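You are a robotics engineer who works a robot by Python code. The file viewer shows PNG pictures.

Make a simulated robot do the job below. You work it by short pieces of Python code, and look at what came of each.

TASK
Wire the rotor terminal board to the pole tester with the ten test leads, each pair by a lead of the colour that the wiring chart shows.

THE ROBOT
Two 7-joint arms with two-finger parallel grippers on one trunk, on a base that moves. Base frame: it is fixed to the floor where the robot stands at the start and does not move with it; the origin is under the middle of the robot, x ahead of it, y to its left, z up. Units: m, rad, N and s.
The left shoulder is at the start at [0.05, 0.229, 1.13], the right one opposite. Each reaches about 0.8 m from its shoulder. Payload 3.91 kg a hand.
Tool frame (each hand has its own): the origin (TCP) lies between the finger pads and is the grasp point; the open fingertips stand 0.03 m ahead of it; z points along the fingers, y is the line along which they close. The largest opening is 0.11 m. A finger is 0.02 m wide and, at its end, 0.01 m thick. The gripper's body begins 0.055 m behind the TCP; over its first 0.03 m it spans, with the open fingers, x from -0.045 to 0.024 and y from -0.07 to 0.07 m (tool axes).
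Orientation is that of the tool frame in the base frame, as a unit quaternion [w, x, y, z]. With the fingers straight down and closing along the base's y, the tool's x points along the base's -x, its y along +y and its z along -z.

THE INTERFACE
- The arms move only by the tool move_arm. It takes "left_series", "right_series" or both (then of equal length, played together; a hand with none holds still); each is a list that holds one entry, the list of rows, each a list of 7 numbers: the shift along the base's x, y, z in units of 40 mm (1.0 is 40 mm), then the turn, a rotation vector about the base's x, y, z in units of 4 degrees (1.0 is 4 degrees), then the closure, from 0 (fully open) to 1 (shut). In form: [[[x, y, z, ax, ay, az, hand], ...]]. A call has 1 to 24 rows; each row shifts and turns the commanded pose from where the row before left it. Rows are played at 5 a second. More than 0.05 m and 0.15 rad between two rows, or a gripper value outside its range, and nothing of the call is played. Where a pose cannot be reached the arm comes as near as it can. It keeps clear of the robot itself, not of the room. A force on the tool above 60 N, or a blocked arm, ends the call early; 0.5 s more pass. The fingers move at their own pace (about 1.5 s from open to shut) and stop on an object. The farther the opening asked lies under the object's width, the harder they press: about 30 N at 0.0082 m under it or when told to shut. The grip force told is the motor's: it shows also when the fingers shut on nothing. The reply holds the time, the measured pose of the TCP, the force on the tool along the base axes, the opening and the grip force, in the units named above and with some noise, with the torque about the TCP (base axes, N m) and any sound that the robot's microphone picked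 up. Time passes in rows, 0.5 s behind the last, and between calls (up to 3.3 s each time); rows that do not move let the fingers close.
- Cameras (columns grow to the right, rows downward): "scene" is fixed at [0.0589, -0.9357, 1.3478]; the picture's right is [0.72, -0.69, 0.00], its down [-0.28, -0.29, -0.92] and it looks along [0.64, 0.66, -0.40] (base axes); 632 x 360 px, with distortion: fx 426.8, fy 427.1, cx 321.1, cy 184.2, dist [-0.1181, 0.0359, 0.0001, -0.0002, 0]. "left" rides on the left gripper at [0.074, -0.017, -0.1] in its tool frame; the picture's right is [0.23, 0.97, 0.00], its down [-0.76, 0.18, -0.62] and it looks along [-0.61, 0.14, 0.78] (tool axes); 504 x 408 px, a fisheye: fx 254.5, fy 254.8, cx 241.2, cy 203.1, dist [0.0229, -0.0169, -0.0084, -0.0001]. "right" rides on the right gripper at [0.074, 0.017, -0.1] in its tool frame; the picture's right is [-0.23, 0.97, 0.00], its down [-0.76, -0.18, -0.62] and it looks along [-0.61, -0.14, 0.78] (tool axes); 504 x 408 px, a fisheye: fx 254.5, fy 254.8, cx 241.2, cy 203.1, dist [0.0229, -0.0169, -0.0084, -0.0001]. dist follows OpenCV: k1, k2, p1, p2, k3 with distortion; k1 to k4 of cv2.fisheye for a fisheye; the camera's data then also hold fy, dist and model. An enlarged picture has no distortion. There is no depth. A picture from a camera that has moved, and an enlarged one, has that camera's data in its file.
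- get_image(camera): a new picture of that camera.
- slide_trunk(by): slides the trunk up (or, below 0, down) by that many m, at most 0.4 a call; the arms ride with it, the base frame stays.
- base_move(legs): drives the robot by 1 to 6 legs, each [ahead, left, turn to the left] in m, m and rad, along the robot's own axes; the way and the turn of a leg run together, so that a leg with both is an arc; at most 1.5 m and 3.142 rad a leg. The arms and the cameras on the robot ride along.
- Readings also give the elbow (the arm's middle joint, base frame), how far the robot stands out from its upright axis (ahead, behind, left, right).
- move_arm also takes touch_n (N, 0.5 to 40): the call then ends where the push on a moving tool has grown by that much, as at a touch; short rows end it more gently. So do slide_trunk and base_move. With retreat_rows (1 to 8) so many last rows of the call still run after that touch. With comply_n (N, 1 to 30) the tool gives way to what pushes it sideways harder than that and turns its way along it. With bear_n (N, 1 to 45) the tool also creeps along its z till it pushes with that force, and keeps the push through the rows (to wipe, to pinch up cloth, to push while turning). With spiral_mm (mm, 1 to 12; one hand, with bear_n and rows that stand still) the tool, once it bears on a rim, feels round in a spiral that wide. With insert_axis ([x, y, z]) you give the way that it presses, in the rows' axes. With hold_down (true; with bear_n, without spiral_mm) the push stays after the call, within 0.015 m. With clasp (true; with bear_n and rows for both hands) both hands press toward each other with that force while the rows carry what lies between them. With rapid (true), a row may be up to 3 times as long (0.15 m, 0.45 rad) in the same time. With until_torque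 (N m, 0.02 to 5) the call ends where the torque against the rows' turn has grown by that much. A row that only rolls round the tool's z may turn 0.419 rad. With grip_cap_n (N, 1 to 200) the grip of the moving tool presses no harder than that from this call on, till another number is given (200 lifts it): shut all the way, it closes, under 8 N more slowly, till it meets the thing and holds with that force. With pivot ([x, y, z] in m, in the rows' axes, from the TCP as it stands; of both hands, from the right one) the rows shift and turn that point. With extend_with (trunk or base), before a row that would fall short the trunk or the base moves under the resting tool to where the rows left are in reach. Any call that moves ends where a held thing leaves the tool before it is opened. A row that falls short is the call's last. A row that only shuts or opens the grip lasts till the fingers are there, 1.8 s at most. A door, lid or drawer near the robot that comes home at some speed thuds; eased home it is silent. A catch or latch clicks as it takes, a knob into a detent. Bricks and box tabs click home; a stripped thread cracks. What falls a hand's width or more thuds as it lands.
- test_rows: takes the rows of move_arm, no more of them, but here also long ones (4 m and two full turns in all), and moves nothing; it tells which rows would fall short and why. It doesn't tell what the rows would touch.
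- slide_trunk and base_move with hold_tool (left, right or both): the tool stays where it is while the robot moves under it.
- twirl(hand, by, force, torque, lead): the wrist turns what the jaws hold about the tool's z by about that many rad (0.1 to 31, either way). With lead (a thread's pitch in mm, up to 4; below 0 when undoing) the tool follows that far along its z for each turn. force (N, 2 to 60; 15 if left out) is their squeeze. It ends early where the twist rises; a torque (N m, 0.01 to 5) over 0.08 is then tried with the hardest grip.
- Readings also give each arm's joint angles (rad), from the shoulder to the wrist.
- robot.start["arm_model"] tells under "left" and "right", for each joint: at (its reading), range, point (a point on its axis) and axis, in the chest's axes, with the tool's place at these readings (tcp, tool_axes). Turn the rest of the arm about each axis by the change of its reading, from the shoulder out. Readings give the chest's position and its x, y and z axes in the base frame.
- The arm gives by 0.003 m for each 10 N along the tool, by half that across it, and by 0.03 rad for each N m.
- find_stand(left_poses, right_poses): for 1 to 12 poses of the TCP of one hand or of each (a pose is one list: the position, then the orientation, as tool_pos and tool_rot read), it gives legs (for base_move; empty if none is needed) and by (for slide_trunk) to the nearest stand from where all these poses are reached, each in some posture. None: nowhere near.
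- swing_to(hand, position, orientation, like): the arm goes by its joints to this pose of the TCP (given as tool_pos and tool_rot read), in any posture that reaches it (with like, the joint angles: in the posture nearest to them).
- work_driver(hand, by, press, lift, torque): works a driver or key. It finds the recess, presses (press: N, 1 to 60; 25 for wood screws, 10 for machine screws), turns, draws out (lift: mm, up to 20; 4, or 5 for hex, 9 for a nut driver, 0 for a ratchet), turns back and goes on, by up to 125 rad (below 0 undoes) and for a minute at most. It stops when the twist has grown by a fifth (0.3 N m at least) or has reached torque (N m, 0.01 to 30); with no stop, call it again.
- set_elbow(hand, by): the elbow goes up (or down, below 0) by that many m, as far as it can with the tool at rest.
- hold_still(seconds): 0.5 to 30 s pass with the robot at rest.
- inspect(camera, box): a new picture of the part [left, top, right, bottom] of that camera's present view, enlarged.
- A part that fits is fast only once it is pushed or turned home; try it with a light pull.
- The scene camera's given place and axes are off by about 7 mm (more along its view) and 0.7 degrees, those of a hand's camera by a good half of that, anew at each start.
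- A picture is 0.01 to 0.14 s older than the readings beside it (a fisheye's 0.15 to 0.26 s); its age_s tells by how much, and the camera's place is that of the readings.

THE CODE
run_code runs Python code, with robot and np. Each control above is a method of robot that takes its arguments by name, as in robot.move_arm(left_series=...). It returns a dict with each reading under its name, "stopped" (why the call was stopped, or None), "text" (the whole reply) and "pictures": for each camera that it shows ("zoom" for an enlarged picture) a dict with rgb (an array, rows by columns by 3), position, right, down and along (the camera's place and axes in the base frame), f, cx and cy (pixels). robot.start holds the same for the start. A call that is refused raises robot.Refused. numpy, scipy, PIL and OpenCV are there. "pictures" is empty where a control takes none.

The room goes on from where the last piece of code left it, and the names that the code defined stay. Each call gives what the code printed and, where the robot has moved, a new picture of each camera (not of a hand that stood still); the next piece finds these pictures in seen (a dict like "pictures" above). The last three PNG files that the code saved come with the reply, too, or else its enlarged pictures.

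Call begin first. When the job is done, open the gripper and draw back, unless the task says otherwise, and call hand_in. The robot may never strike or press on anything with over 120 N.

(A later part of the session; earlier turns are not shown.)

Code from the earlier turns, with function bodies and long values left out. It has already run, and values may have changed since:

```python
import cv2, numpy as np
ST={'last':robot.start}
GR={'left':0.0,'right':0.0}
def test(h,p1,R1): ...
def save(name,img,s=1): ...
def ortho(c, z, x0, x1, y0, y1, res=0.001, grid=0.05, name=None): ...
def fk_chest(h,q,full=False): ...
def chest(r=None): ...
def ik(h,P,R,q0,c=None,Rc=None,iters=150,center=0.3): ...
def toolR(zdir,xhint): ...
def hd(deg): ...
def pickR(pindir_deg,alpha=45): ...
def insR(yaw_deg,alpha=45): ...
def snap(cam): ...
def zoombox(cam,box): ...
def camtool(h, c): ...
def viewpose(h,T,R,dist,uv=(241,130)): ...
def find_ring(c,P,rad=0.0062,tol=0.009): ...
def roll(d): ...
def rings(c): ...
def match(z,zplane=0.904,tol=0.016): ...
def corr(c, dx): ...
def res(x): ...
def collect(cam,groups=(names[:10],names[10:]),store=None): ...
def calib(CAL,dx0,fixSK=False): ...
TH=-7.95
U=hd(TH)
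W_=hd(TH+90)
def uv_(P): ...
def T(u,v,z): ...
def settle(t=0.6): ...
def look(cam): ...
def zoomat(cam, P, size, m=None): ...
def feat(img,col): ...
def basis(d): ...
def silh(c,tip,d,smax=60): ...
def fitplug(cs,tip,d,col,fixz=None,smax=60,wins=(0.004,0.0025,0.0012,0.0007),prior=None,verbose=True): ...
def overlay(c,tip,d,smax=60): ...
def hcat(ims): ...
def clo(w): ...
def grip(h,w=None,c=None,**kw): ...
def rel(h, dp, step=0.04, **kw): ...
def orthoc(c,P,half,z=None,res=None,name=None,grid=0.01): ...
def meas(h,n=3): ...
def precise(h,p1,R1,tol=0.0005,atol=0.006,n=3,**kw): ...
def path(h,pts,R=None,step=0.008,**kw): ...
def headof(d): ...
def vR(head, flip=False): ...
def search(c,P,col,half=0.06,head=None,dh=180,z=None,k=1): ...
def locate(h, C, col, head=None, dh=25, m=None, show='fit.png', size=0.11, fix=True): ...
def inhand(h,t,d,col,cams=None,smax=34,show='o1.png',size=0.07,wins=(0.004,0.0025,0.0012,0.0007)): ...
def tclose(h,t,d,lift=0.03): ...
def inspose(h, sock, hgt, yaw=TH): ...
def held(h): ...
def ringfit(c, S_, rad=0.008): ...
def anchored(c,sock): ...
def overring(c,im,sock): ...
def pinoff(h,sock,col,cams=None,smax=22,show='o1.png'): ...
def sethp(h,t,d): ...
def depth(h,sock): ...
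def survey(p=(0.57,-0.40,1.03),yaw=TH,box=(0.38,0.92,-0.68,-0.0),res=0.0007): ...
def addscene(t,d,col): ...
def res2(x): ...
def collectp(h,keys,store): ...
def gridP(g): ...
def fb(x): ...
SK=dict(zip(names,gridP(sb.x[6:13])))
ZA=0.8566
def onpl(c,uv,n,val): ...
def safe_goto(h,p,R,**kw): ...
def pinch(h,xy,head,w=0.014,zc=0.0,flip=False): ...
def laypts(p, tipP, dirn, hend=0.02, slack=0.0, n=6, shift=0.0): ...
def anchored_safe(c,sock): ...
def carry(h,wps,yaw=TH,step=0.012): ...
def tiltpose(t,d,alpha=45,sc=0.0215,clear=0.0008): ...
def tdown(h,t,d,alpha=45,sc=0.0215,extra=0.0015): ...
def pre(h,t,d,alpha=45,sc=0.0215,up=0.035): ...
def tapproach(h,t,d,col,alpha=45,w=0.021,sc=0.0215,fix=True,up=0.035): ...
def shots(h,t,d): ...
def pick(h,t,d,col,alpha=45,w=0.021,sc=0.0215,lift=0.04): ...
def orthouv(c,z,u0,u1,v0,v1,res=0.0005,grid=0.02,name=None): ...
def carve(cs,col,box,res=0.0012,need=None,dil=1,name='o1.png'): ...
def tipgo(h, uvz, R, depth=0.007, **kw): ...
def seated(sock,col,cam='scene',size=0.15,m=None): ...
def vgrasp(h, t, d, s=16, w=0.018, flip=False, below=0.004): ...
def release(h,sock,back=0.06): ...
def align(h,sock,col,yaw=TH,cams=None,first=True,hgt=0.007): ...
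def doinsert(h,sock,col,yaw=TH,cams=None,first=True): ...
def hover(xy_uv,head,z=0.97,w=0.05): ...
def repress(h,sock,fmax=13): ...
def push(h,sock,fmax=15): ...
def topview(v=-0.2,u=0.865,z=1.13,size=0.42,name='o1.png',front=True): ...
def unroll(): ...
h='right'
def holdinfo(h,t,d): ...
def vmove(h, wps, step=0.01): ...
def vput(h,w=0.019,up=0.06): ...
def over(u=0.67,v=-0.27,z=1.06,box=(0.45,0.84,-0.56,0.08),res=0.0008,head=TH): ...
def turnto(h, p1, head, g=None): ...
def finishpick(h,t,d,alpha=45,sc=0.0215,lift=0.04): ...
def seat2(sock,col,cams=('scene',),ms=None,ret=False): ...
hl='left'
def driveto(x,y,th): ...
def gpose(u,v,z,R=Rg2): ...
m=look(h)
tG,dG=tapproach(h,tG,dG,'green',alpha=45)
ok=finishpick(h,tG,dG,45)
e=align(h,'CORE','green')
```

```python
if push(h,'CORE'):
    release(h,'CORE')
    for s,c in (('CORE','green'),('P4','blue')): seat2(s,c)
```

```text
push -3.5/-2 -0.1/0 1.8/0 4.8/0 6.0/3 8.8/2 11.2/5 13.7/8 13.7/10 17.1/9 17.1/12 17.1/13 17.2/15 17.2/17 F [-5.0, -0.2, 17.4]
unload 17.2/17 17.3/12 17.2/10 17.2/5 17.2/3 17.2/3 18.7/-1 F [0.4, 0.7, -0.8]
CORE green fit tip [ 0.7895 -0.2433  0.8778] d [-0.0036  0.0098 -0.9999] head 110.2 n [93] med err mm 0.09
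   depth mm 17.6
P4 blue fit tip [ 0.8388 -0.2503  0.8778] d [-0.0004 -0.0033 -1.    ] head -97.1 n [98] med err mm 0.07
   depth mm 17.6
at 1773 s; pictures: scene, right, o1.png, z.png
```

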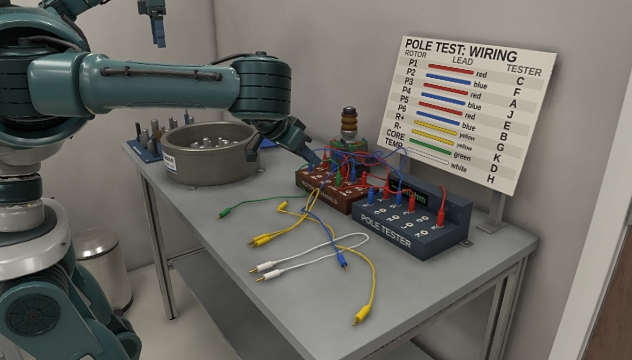

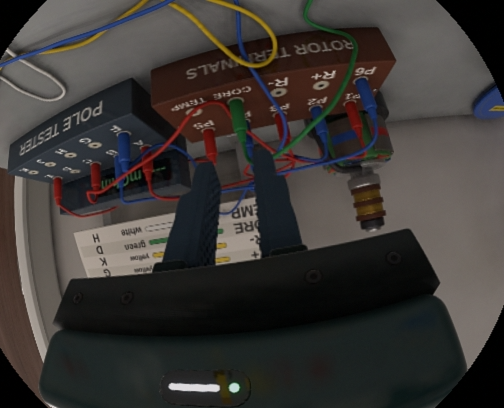

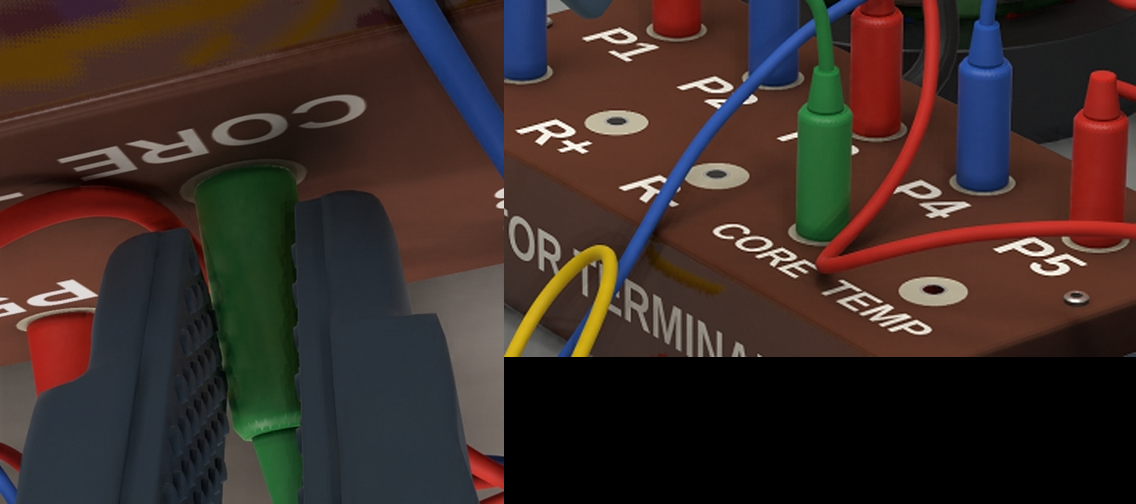

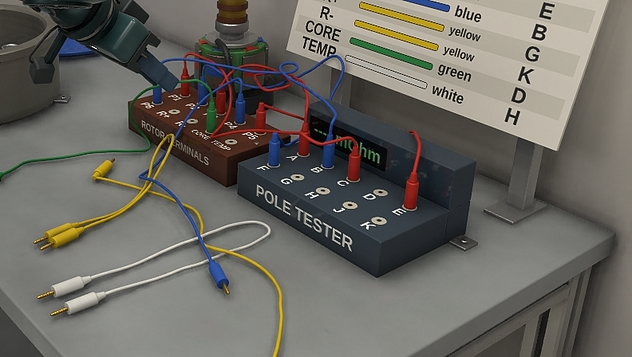

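```python
r=rel(h,-0.06*U+[0,0,0.03],step=0.008,touch_n=3); print(r['stopped'])
safe_goto(h,T(0.59,-0.03,0.99),vR(TH-165),g=clo(0.04),quiet=True); settle(1.0)
m=look(h); orthouv(m,ZA,0.48,0.72,-0.22,0.08,res=0.0005,name='o1.png')
tG,dG=locate(h,T(0.545,-0.018,0)[:2],'green',TH-150,dh=30,m=m,size=0.14,show='fit.png'); print(uv_(tG),headof(dG)-TH)
for al in (45,48,50):
    p,R=tiltpose(tG,dG,al); print(al,uv_(p),test(h,p,R)[:100])
```

```text
None
score 1.25 fit tip [ 0.5047 -0.1124  0.8566] d [-0.9165 -0.4001 -0.0001] head -156.4 n [149] med err mm 0.17
[[ 0.5154 -0.0415  0.8566]] -148.46803208015848
45 [[ 0.5606 -0.0138  0.8786]] every row is in reach
48 [[ 0.5593 -0.0146  0.8793]] every row is in reach
50 [[ 0.5585 -0.0151  0.8797]] every row is in reach
at 1778 s; pictures: scene, right, o1.png, fit.png
```

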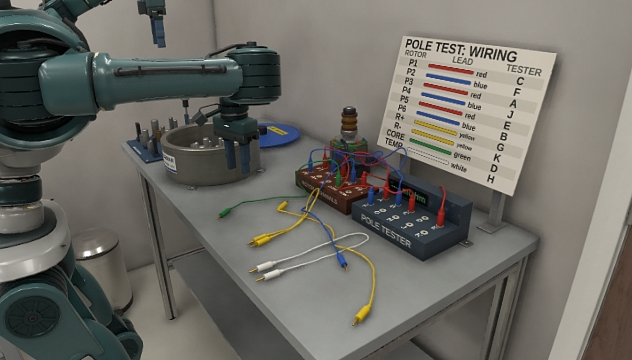

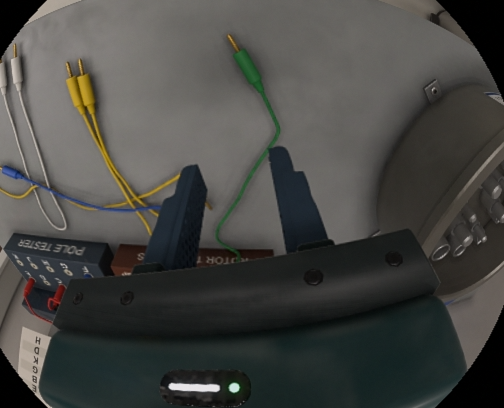

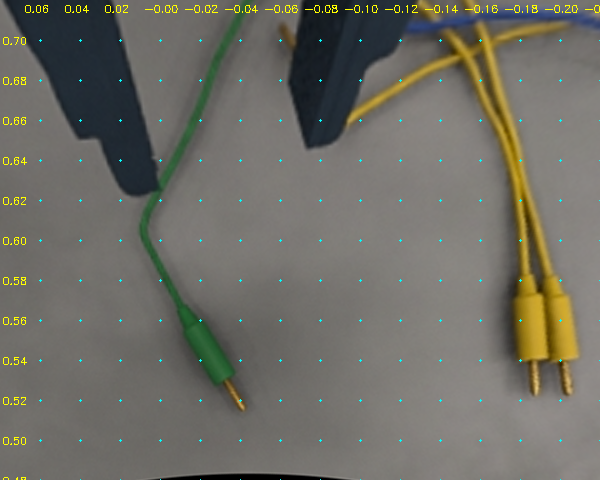

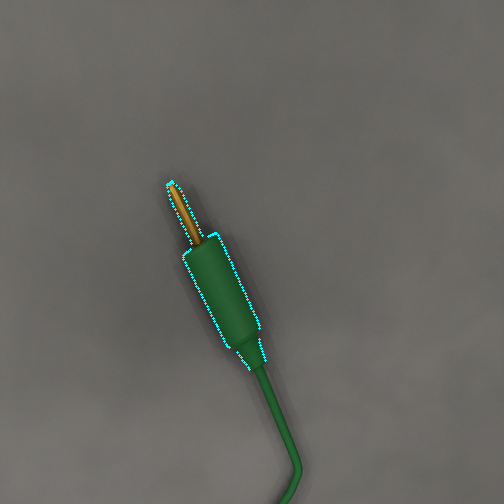

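```python
tG,dG=tapproach(h,tG,dG,'green',alpha=46)
ok=finishpick(h,tG,dG,46)
if ok:
    rel(h,[0,0,0.03],step=0.01)
    carry(h,[(0.61,-0.03,0.97,TH+15),(0.68,-0.06,1.09,TH+5),(0.76,-0.10,1.20),(0.83,-0.14,1.24)])
    z1=zoomat('scene',T(0.83,-0.12,1.10),0.75); save('o1.png',z1['rgb'])
```

```text
[1.26, -0.246, -1.88, 0.595, 1.834, -1.925, 0.328]
score 1.29 fit tip [ 0.5035 -0.112   0.8566] d [-0.9172 -0.3984 -0.0002] head -156.5 n [150] med err mm 0.12
precise 1 err mm [-0.1 -0.5 -1.1] deg 0.27
no touch dz mm 0.6 F [0.9, 0.4, 0.6]
right t 1789.9 pos [ 0.5521 -0.0904  0.8794] z [-0.639 -0.276 -0.718] y [-0.4    0.917  0.004] F [-0.1, -0.6, 0.1] w 0.0116 gf 29.2 stop None
right t 1792.2 pos [ 0.5513 -0.0924  0.9188] z [-0.638 -0.278 -0.718] y [-0.402  0.916  0.003] F [-1.0, 0.2, 0.0] w 0.0116 gf 30.4 stop None
expected in tool [0.0223 0.     0.0534] [0.7177 0.     0.6963]
right t 1805.7 pos [ 0.7788 -0.2491  1.2919] z [ 0.713 -0.101 -0.694] y [ 0.138  0.99  -0.002] F [-0.5, -0.6, 0.5] w 0.0116 gf 30.7 stop None
[1.97, 0.419, -1.646, 1.286, 1.272, -1.241, 0.923] [0.4125, -0.4131, 1.362]
at 1806 s; pictures: scene, right, fit.png, o1.png
```

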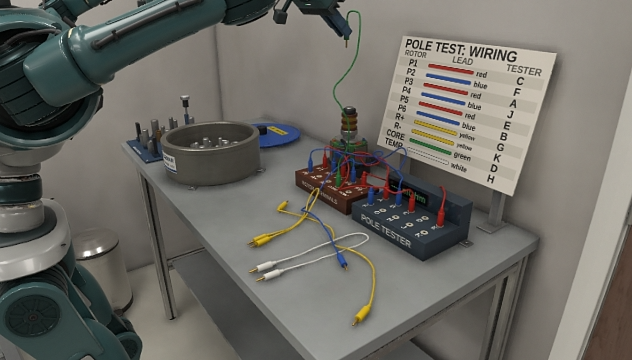

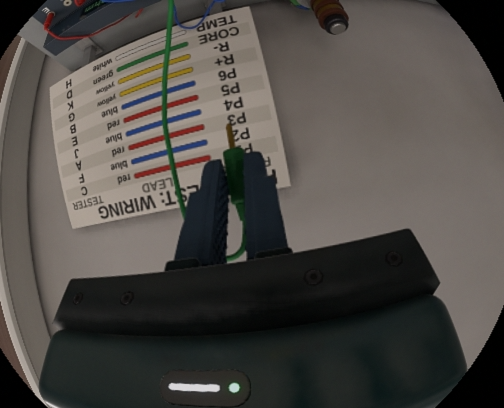

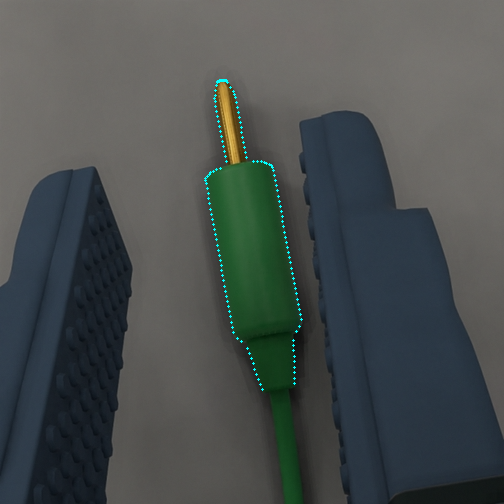

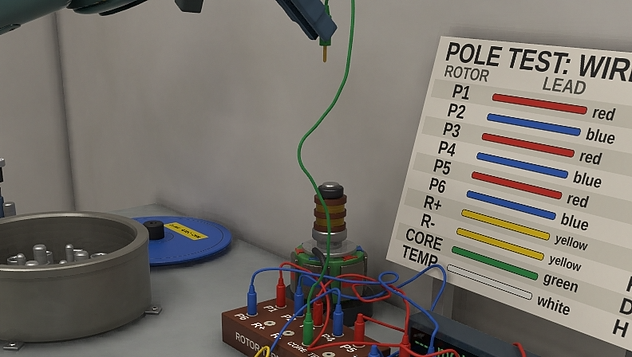

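```python
carry(h,[(0.765,-0.17,1.235),(0.765,-0.24,1.22),(0.785,-0.30,1.195)])
z1=zoomat('scene',T(0.82,-0.22,1.12),0.7); save('o1.png',z1['rgb'])
```

```text
right t 1811.4 pos [ 0.7131 -0.403   1.249 ] z [ 0.713 -0.101 -0.694] y [ 0.138  0.99  -0.002] F [-0.6, -0.4, 0.5] w 0.0116 gf 30.4 stop None
[1.951, 0.916, -1.693, 1.621, 1.269, -1.133, 0.78] [0.3177, -0.5251, 1.3248]
at 1811 s; pictures: scene, right, o1.png
```

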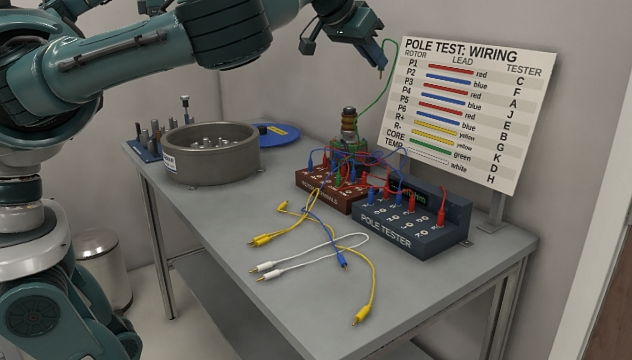

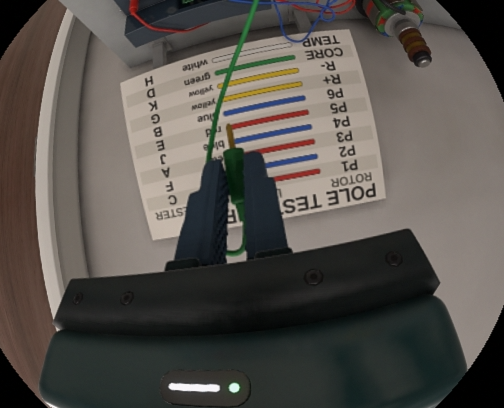

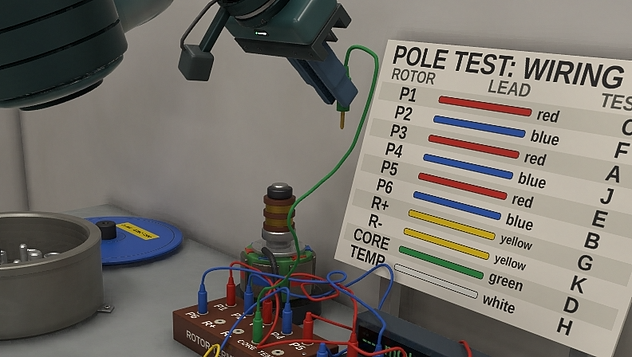

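```python
carry(h,[(0.82,-0.37,1.14,TH+10),(0.86,-0.42,1.08,TH+15)],step=0.01)
z1=zoomat('scene',T(0.85,-0.28,1.04),0.6); save('o1.png',z1['rgb'])
```

```text
right t 1817.5 pos [ 0.7726 -0.5372  1.1333] z [ 0.709  0.09  -0.699] y [-0.124  0.992  0.002] F [-0.1, 0.5, -0.3] w 0.0116 gf 29.9 stop None
[1.583, 0.885, -1.555, 0.988, 1.733, -0.813, -0.236] [0.3372, -0.521, 1.2592]
at 1818 s; pictures: scene, right, o1.png
```

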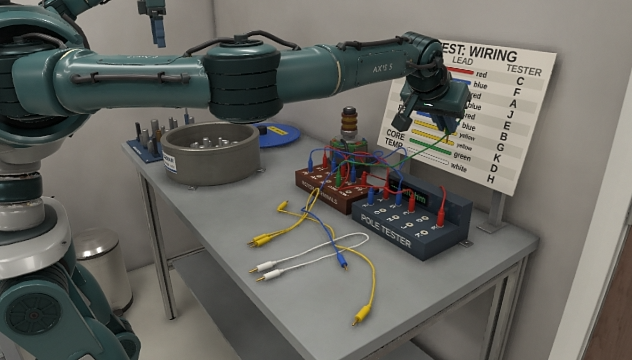

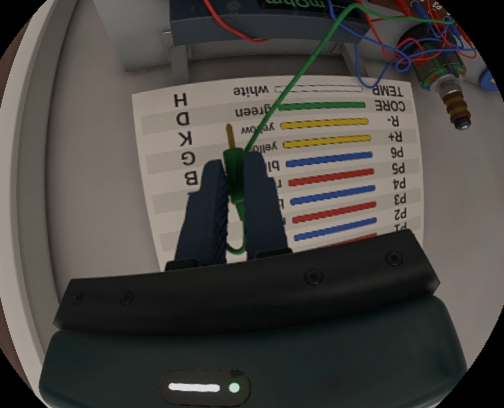

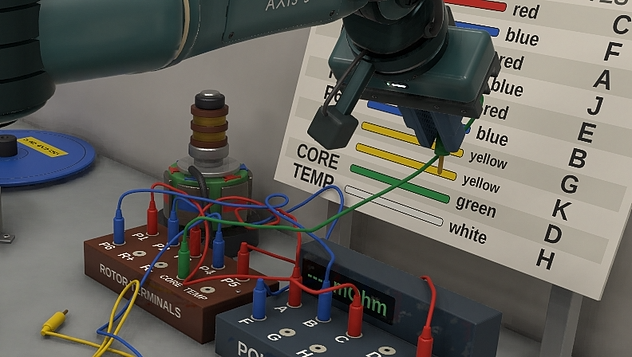

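```python
carry(h,[(0.915,-0.41,1.06,TH+5),(0.925,-0.385,1.02),(0.92,-0.382,0.985)],step=0.008)
z1=zoomat('scene',T(0.87,-0.28,0.98),0.45); save('o1.png',z1['rgb'])
carry(h,[(0.872,-0.382,0.975),(0.868,-0.382,0.95)],step=0.006)
z1=zoomat('scene',T(0.87,-0.28,0.96),0.45); save('z.png',z1['rgb'])
```

```text
right t 1823.8 pos [ 0.8351 -0.5025  1.0365] z [ 0.711 -0.101 -0.695] y [ 0.139  0.99  -0.002] F [-0.7, -0.5, 0.2] w 0.0116 gf 30.4 stop None
[1.459, 0.581, -1.698, 0.709, 1.497, -0.585, 0.213] [0.4048, -0.458, 1.2249]
right t 1827.7 pos [ 0.7856 -0.4945  1.0042] z [ 0.713 -0.102 -0.694] y [ 0.141  0.99  -0.001] F [-0.1, -0.9, 0.7] w 0.0116 gf 29.6 stop None
[1.48, 0.773, -1.829, 1.087, 1.22, -0.52, 0.606] [0.3674, -0.5024, 1.2269]
at 1828 s; pictures: scene, right, o1.png, z.png
```

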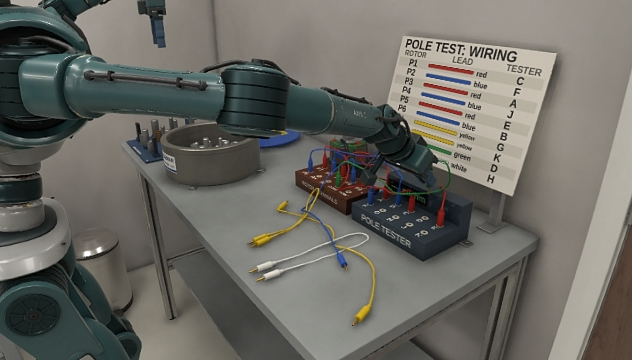

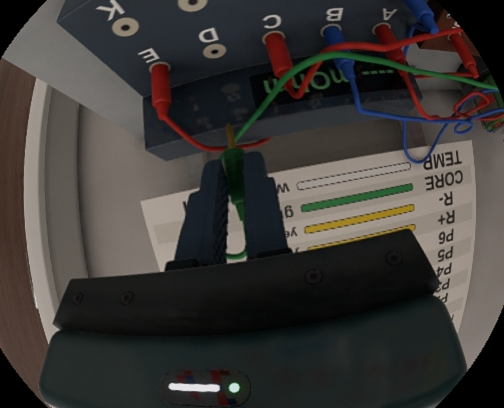

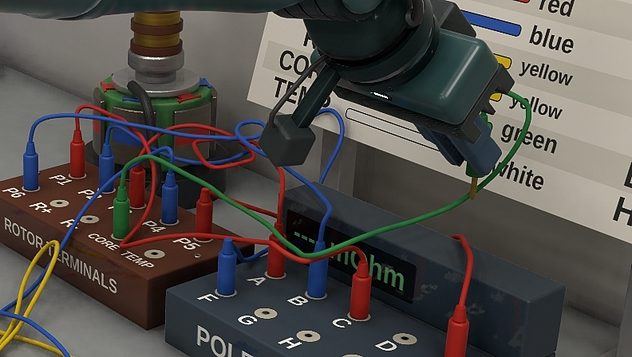

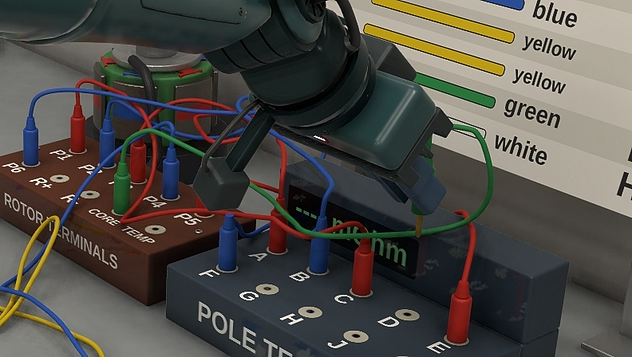

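```python
carry(h,[(0.865,-0.382,0.925)],step=0.005)
z=zoomat('scene',SK['D']+[0,0,0.035],0.24); z2=zoomat('right',SK['D']+[0,0,0.02],0.12); save('z.png',hcat([z['rgb'],z2['rgb']]))
```

```text
right t 1829.8 pos [ 0.779  -0.4931  0.9791] z [ 0.713 -0.102 -0.694] y [ 0.141  0.99  -0.001] F [-0.1, -0.2, 1.0] w 0.0116 gf 29.9 stop None
[1.428, 0.768, -1.827, 1.075, 1.171, -0.475, 0.644] [0.3646, -0.5004, 1.2144]
at 1830 s; pictures: scene, right, z.png
```

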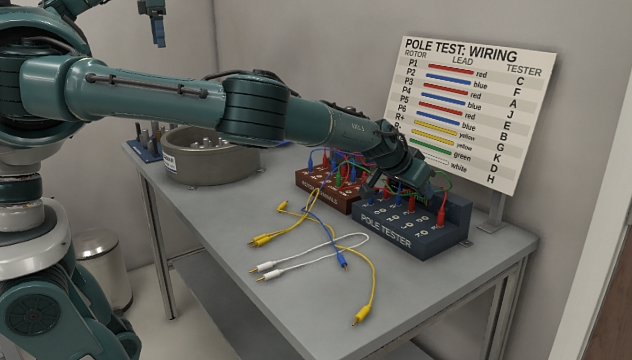

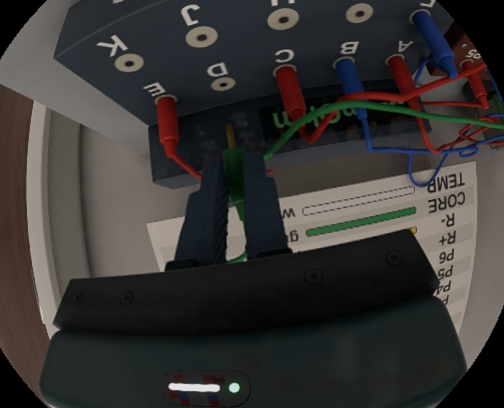

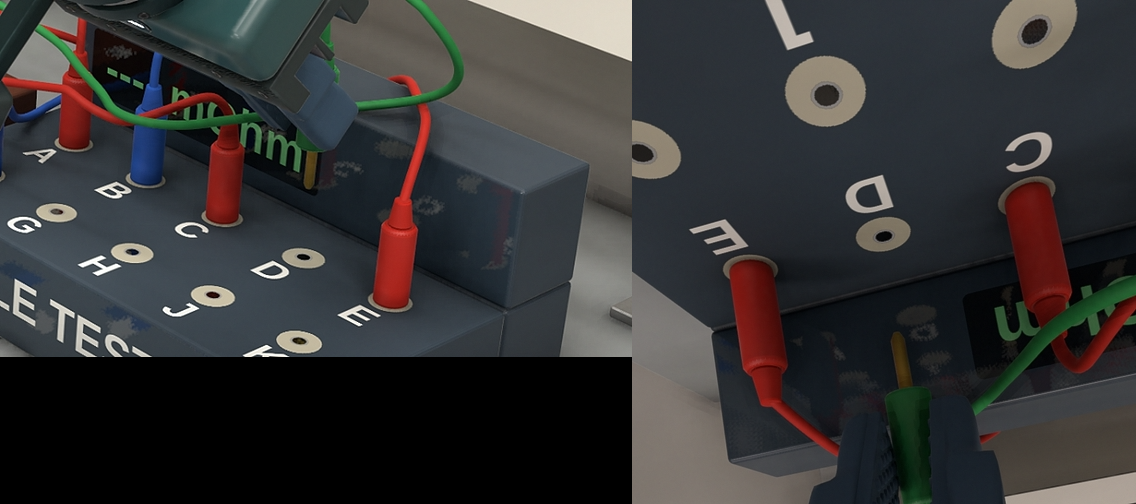

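```python
ok=doinsert(h,'D','green')
if ok:
    for s,c in (('D','green'),('C','red'),('E','red'),('CORE','green')): seat2(s,c)
```

```text
fit tip [ 0.8018 -0.4983  0.9263] d [-0.0124  0.0095 -0.9999] head 142.5 n [77, 64] med err mm 0.20
in hand [ 0.0218 -0.0019  0.0534] [0.7292 0.0084 0.6843] change mm [-0.4 -1.9  0. ]
pin-sock mm [0.33 0.41 7.39] lean [-0.5  0.9] anch [[0.1, -0.2, 0.3], [-0.0, 0.1, -0.0]]
push -1.9/0 0.6/0 3.2/0 7.8/1 9.4/4 12.4/3 13.7/4 14.3/7 15.5/10 15.7/10 19.3/9 19.3/10 19.3/14 19.3/16 F [-6.0, 1.0, 16.2]
unload 19.3/12 19.3/10 19.2/6 19.2/5 19.2/5 19.2/3 19.3/2 F [1.4, -0.9, 1.9]
D green fit tip [ 0.8045 -0.498   0.8771] d [-0.0529 -0.0276 -0.9982] head -152.4 n [100] med err mm 0.12
   depth mm 18.4
D green fit tip [ 0.8044 -0.498   0.8778] d [-0.0101  0.0004 -0.9999] head 177.6 n [99] med err mm 0.12
   depth mm 17.7
C red fit tip [ 0.81   -0.4561  0.8776] d [-0.      0.0019 -1.    ] head 90.5 n [88] med err mm 0.06
   depth mm 17.9
E red fit tip [ 0.7983 -0.5397  0.8779] d [-0.0028 -0.0016 -1.    ] head -150.4 n [99] med err mm 0.11
   depth mm 17.6
CORE green fit tip [ 0.7894 -0.2434  0.8779] d [-0.0027  0.0026 -1.    ] head 136.4 n [38] med err mm 0.09
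   depth mm 17.6
at 1865 s; pictures: scene, right, al.png, o1.png, z.png
```

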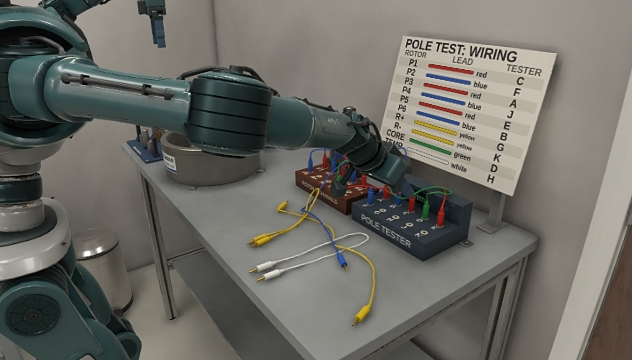

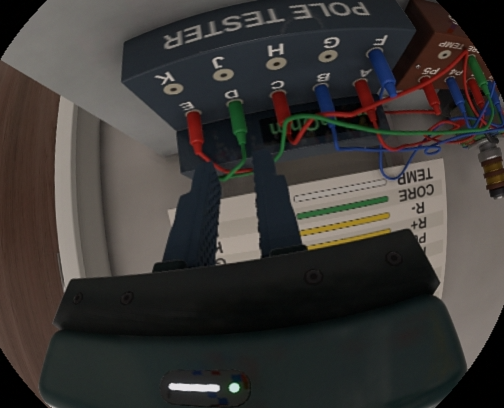

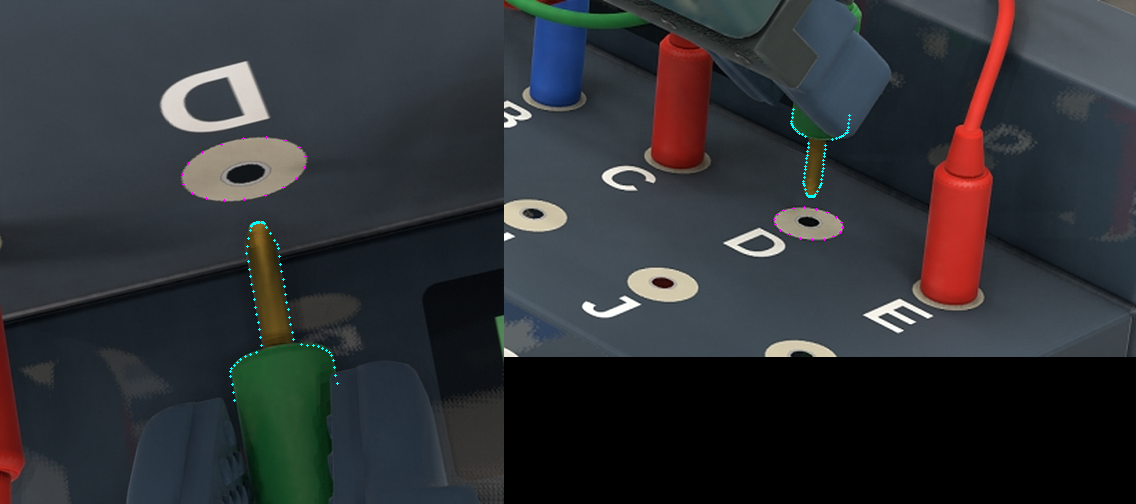

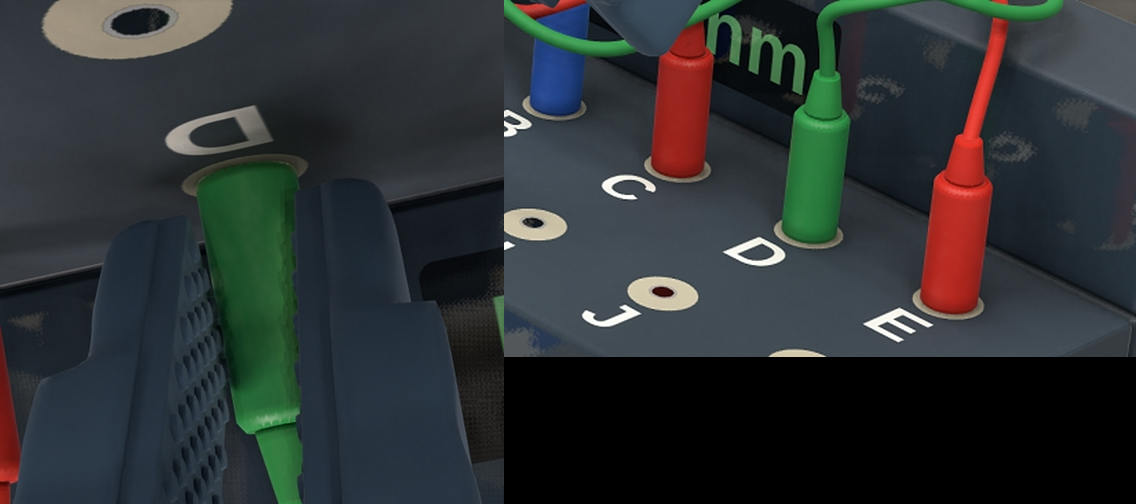

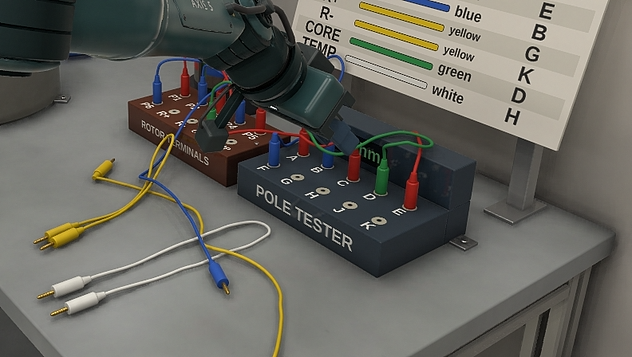

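```python
r=rel(h,-0.06*U+[0,0,0.07],step=0.01,touch_n=3); print(r['stopped'])
safe_goto(h,T(0.60,-0.27,1.12),vR(TH-180),g=clo(0.11),quiet=True); settle(1.0)
m=look(h); orthouv(m,ZA,0.45,0.88,-0.58,0.06,res=0.0008,name='o1.png')
z=zoomat(h,T(0.68,-0.22,0.87),0.34,m); save('z.png',np.rot90(z['rgb'],2))
```

```text
None
at 1872 s; pictures: scene, right, o1.png, z.png
```

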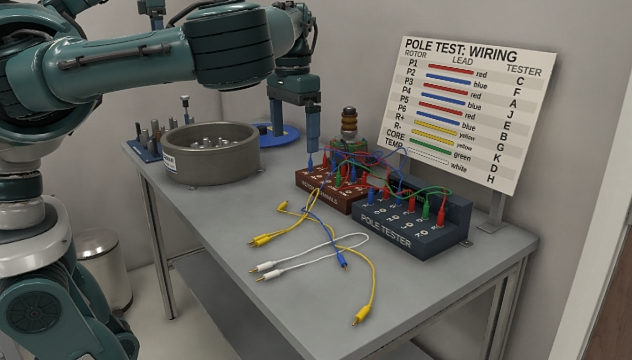

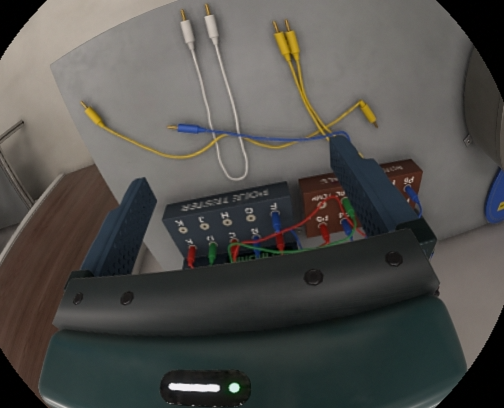

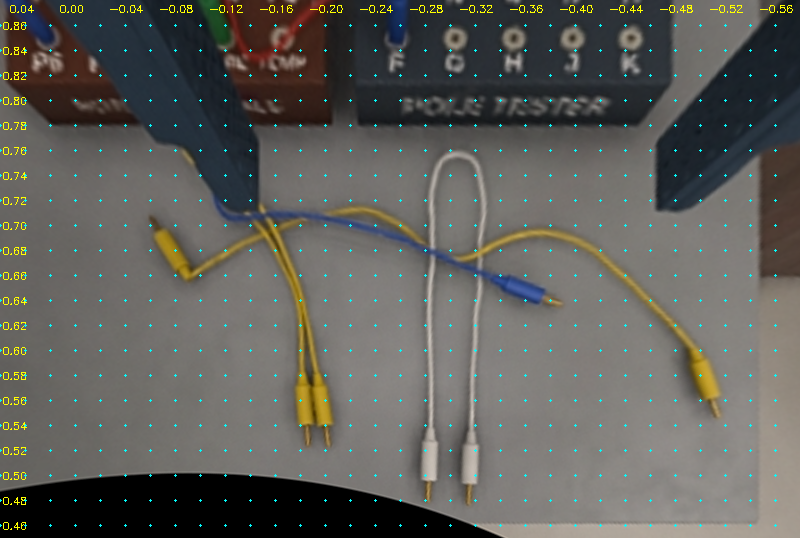

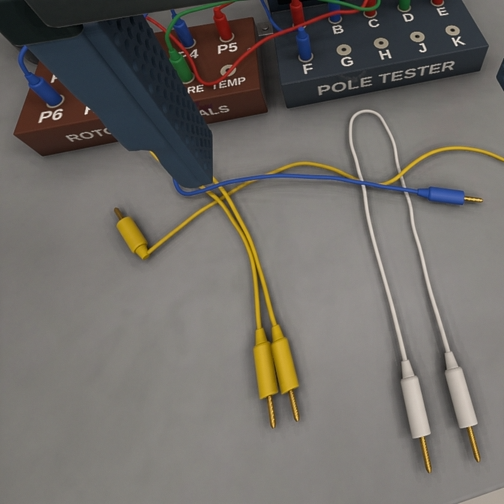

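```python
turnto(h,T(0.65,-0.36,0.98),TH-110,g=clo(0.04)); settle(1.0)
tB,dB=locate(h,T(0.648,-0.358,0)[:2],'blue',TH-110,dh=20,size=0.12,show=None); print(uv_(tB),headof(dB)-TH)
pre(h,tB,dB)
t,d=inhand(h,tB,dB,'blue',['right','scene'],smax=60,size=0.1,wins=(0.002,0.0012,0.0007)); print(uv_(t),d)
t2,d2=locate(h,tB-0.034*dB,'blue',headof(dB),dh=12,size=0.09); print(uv_(t2))
```

```text
score 1.24 fit tip [ 0.5773 -0.4737  0.8566] d [-0.4877 -0.873   0.0003] head -119.2 n [150] med err mm 0.10
[[ 0.6373 -0.3893  0.8566]] -111.23659809420833
[1.396, 0.403, -2.032, 1.037, 1.309, -1.724, -0.492]
fit tip [ 0.5763 -0.4739  0.8568] d [-0.4933 -0.8697  0.0166] head -119.6 n [150, 129] med err mm 0.14
[[ 0.6363 -0.3897  0.8568]] [-0.4933 -0.8697  0.0166]
score 1.18 fit tip [ 0.5764 -0.4741  0.8566] d [-0.4897 -0.8719 -0.0007] head -119.3 n [150] med err mm 0.11
[[ 0.6365 -0.3898  0.8566]]
at 1880 s; pictures: scene, right, o1.png, fit.png
```

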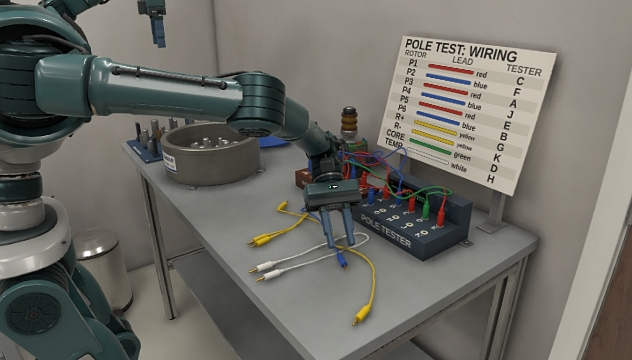

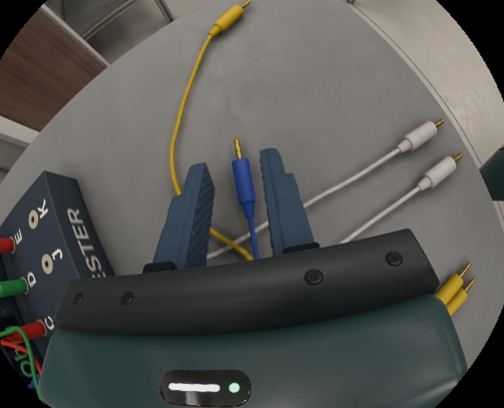

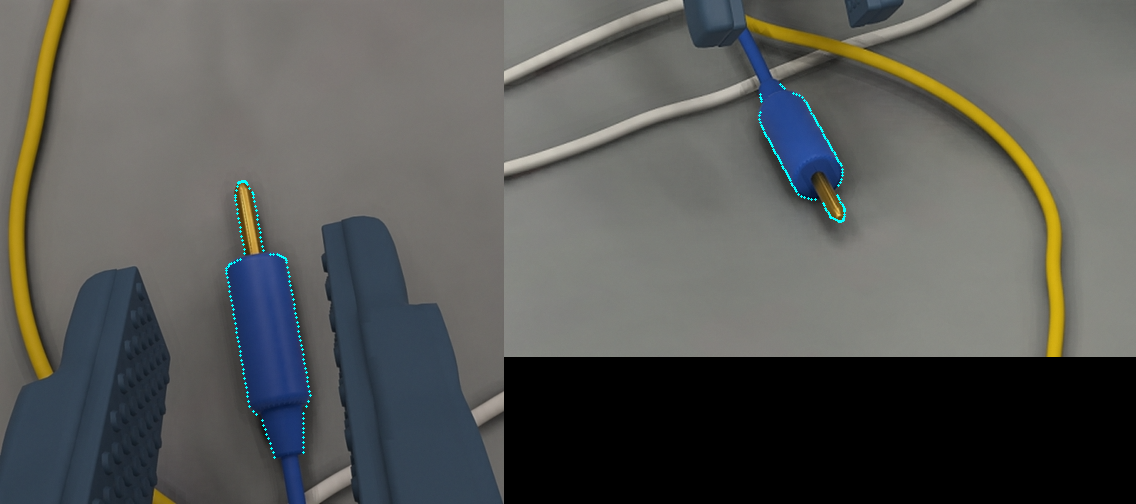

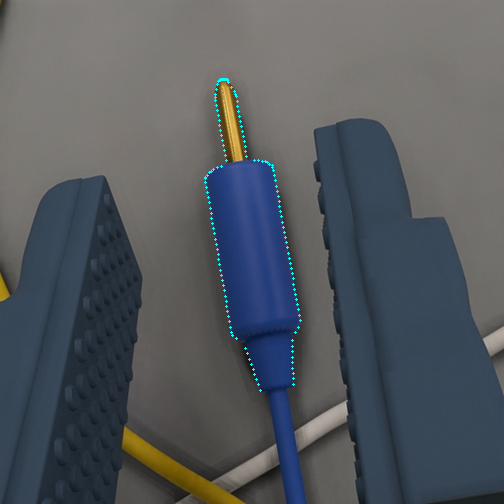

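```python
GR[h]=clo(0.021)
ok=finishpick(h,t2,d2,45)
if ok:
    rel(h,np.array([0,0,0.03])+0.02*W_,step=0.01)
    carry(h,[(0.645,-0.29,0.935,TH+55),(0.64,-0.19,0.985,TH+25),(0.64,-0.09,0.99,TH),(0.66,-0.02,0.985,TH-10)],step=0.01)
    z=zoomat('scene',T(0.72,-0.10,0.93),0.45); save('z.png',z['rgb'])
```

```text
precise 1 err mm [2.3 0.  0.2] deg 0.38
stop dz mm -0.3 F [1.0, 0.1, 0.6]
right t 1887.3 pos [ 0.6026 -0.4276  0.8785] z [-0.344 -0.613 -0.711] y [-0.872  0.49  -0.   ] F [0.3, 0.7, 0.4] w 0.0116 gf 29.9 stop None
right t 1889.7 pos [ 0.6041 -0.4278  0.9188] z [-0.346 -0.611 -0.712] y [-0.871  0.491  0.001] F [0.5, -0.6, 0.6] w 0.0116 gf 29.9 stop None
expected in tool [0.0232 0.     0.0534] [0.7115 0.     0.7027]
right t 1902.8 pos [ 0.6271 -0.1048  1.0382] z [ 0.676 -0.217 -0.704] y [0.307 0.952 0.002] F [-0.2, -0.3, 0.6] w 0.0116 gf 30.1 stop None
[1.197, 0.222, -1.459, 1.838, 0.428, -1.773, 1.607] [0.4392, -0.3581, 1.144]
at 1903 s; pictures: scene, right, o1.png, z.png
```

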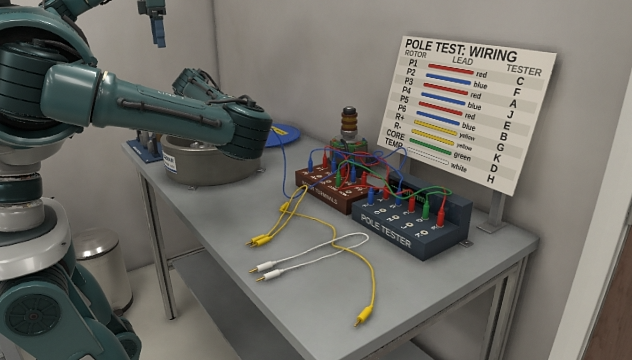

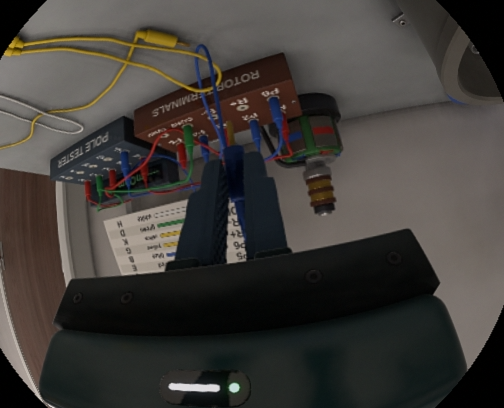

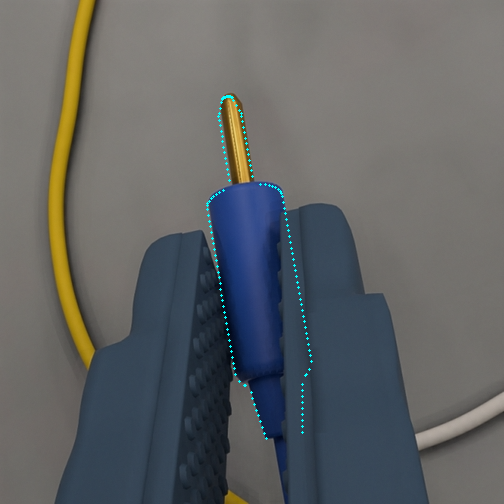

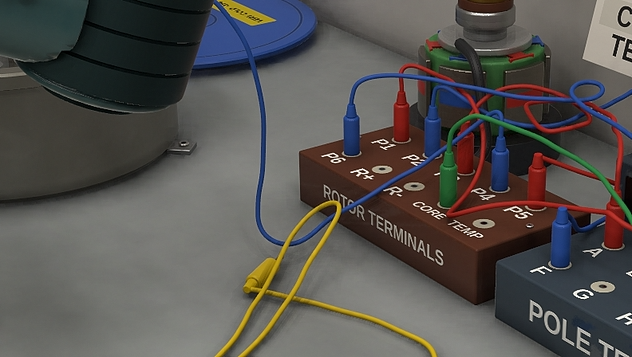

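```python
carry(h,[(0.73,0.02,1.0,TH),(0.79,0.04,1.05,TH),(0.82,0.02,1.13,TH)],step=0.008)
z=zoomat('scene',T(0.74,-0.08,0.98),0.6); save('z.png',z['rgb'])
```

```text
right t 1911.1 pos [ 0.792  -0.0893  1.183 ] z [ 0.704 -0.103 -0.703] y [ 0.14   0.99  -0.004] F [0.1, 0.2, -0.9] w 0.0116 gf 29.7 stop None
[1.529, 0.009, -1.272, 1.133, 0.71, -1.428, 1.049] [0.4718, -0.2966, 1.2435]
at 1911 s; pictures: scene, right, z.png
```

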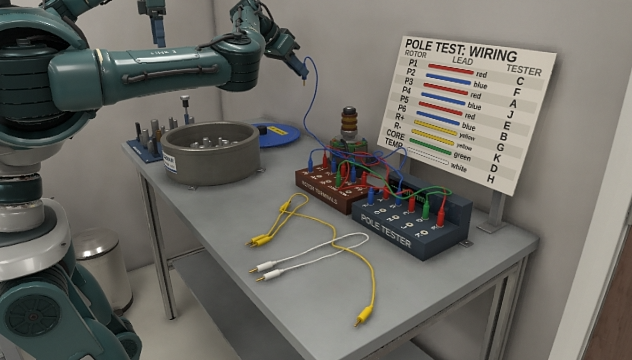

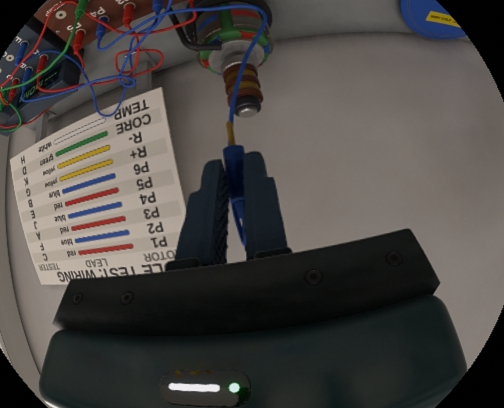

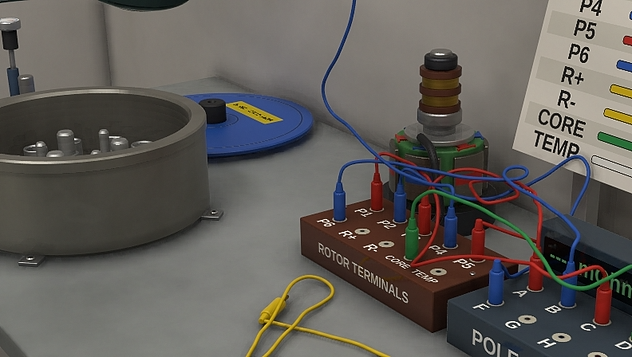

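```python
carry(h,[(0.82,-0.04,1.215),(0.82,-0.13,1.235),(0.83,-0.22,1.22),(0.915,-0.26,1.195)],step=0.012)
z=zoomat('scene',T(0.88,-0.18,1.08),0.6); save('o1.png',z['rgb'])
carry(h,[(0.925,-0.29,1.13),(0.925,-0.31,1.08)],step=0.008)
z=zoomat('scene',T(0.88,-0.2,1.03),0.55); save('z.png',z['rgb'])
```

```text
right t 1920.5 pos [ 0.8499 -0.3843  1.2478] z [ 0.704 -0.093 -0.704] y [0.134 0.991 0.004] F [0.0, 0.6, 0.2] w 0.0116 gf 29.9 stop None
[1.6, 0.386, -1.063, 0.819, 0.949, -1.215, 0.356] [0.439, -0.4087, 1.275]
right t 1925.3 pos [ 0.8534 -0.4328  1.1358] z [ 0.703 -0.106 -0.703] y [ 0.145  0.989 -0.005] F [-1.1, 1.4, -0.8] w 0.0117 gf 30.3 stop None
[1.419, 0.473, -1.101, 0.815, 0.958, -1.002, 0.318] [0.4244, -0.4325, 1.2198]
at 1925 s; pictures: scene, right, o1.png, z.png
```

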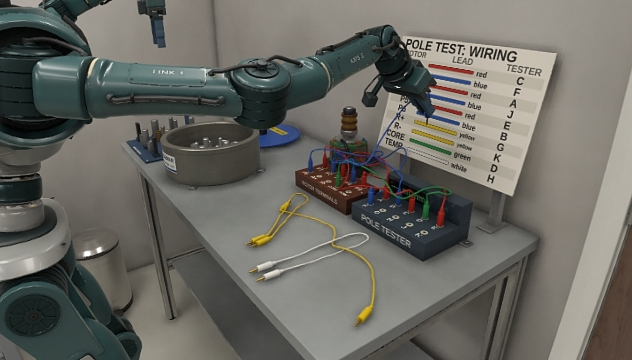

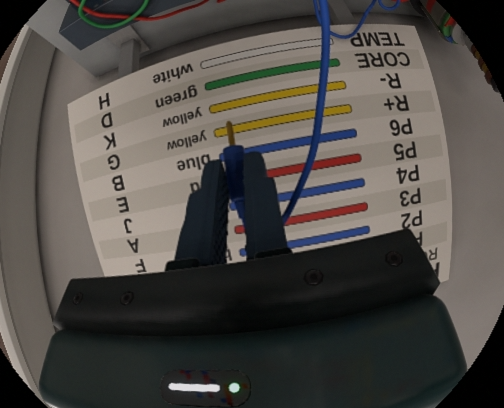

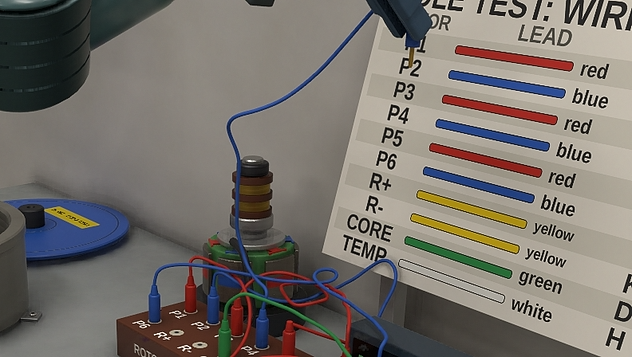

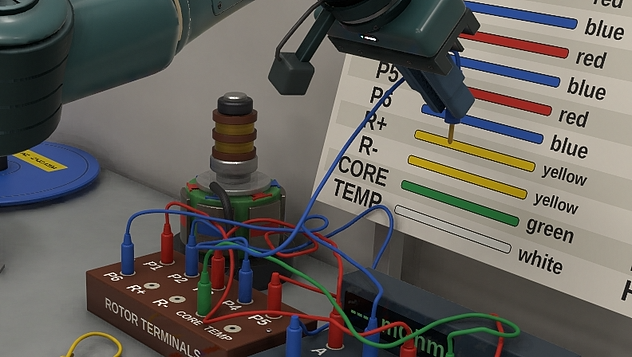

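```python
def lview(u=0.70,v=0.04,z=1.20,head=-50,al=35):
    r=safe_goto(hl,T(u,v,z),pickR(TH+head,al),g=0.0,quiet=True); settle(1.0); print(r['left_joint angles'],uv_(np.array(r['left_elbow'])))
def lpark():
    r=safe_goto(hl,T(0.55,0.36,1.26),vR(TH-10),g=0.0,quiet=True)
lview()
ml=look(hl); zl=zoomat(hl,T(0.86,-0.22,0.96),0.42,ml); zs=zoomat('scene',T(0.86,-0.22,0.98),0.45); save('z.png',hcat([zs['rgb'],zl['rgb']]))
```

```text
[1.787, 0.75, -1.663, 1.813, -1.66, 0.656, 0.316] [[0.4391 0.4122 1.3053]]
at 1929 s; pictures: scene, left, z.png
```

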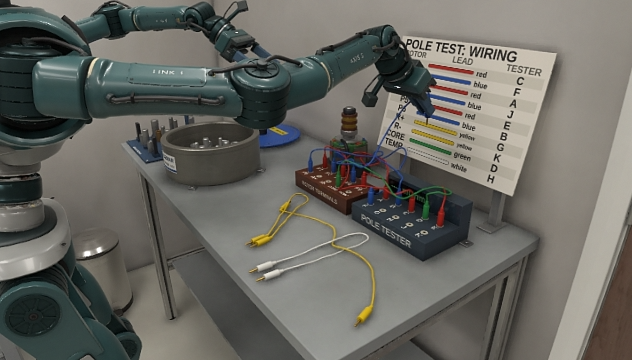

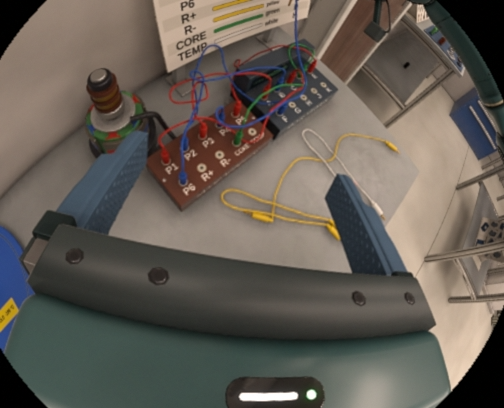

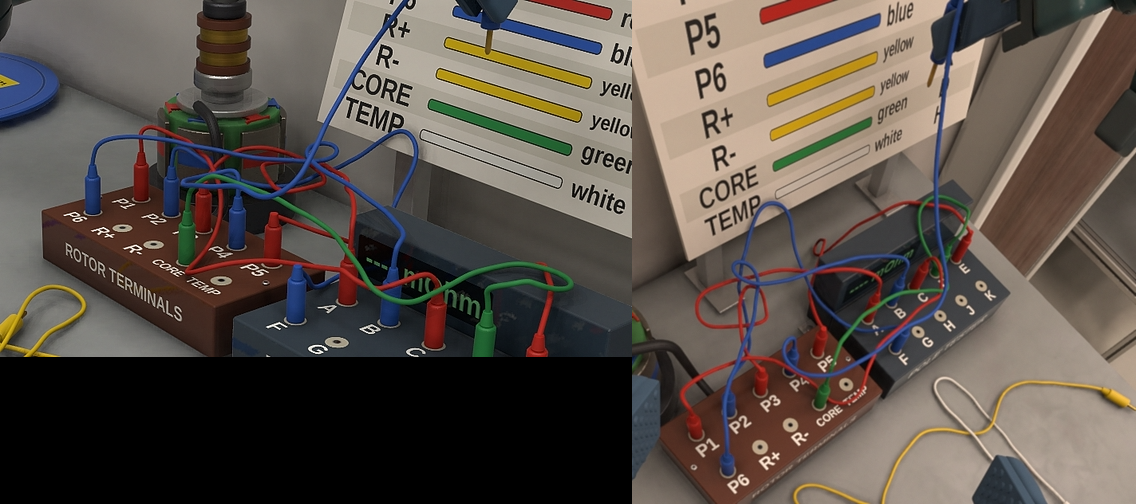

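```python
carry(h,[(0.86,-0.34,1.07),(0.78,-0.375,1.03),(0.765,-0.385,0.965),(0.80,-0.383,0.94),(0.816,-0.382,0.925)],step=0.008)
ml=look(hl); zl=zoomat(hl,T(0.80,-0.26,0.92),0.40,ml); zs=zoomat('scene',T(0.80,-0.26,0.93),0.42); save('z.png',hcat([zs['rgb'],zl['rgb']]))
```

```text
right t 1939.5 pos [ 0.7346 -0.4889  0.9784] z [ 0.706 -0.096 -0.702] y [0.136 0.991 0.001] F [0.7, 0.2, 0.8] w 0.0116 gf 29.7 stop None
[0.995, 0.897, -1.117, 1.346, 0.85, -0.761, 0.555] [0.306, -0.5229, 1.1468]
at 1939 s; pictures: scene, right, z.png
```

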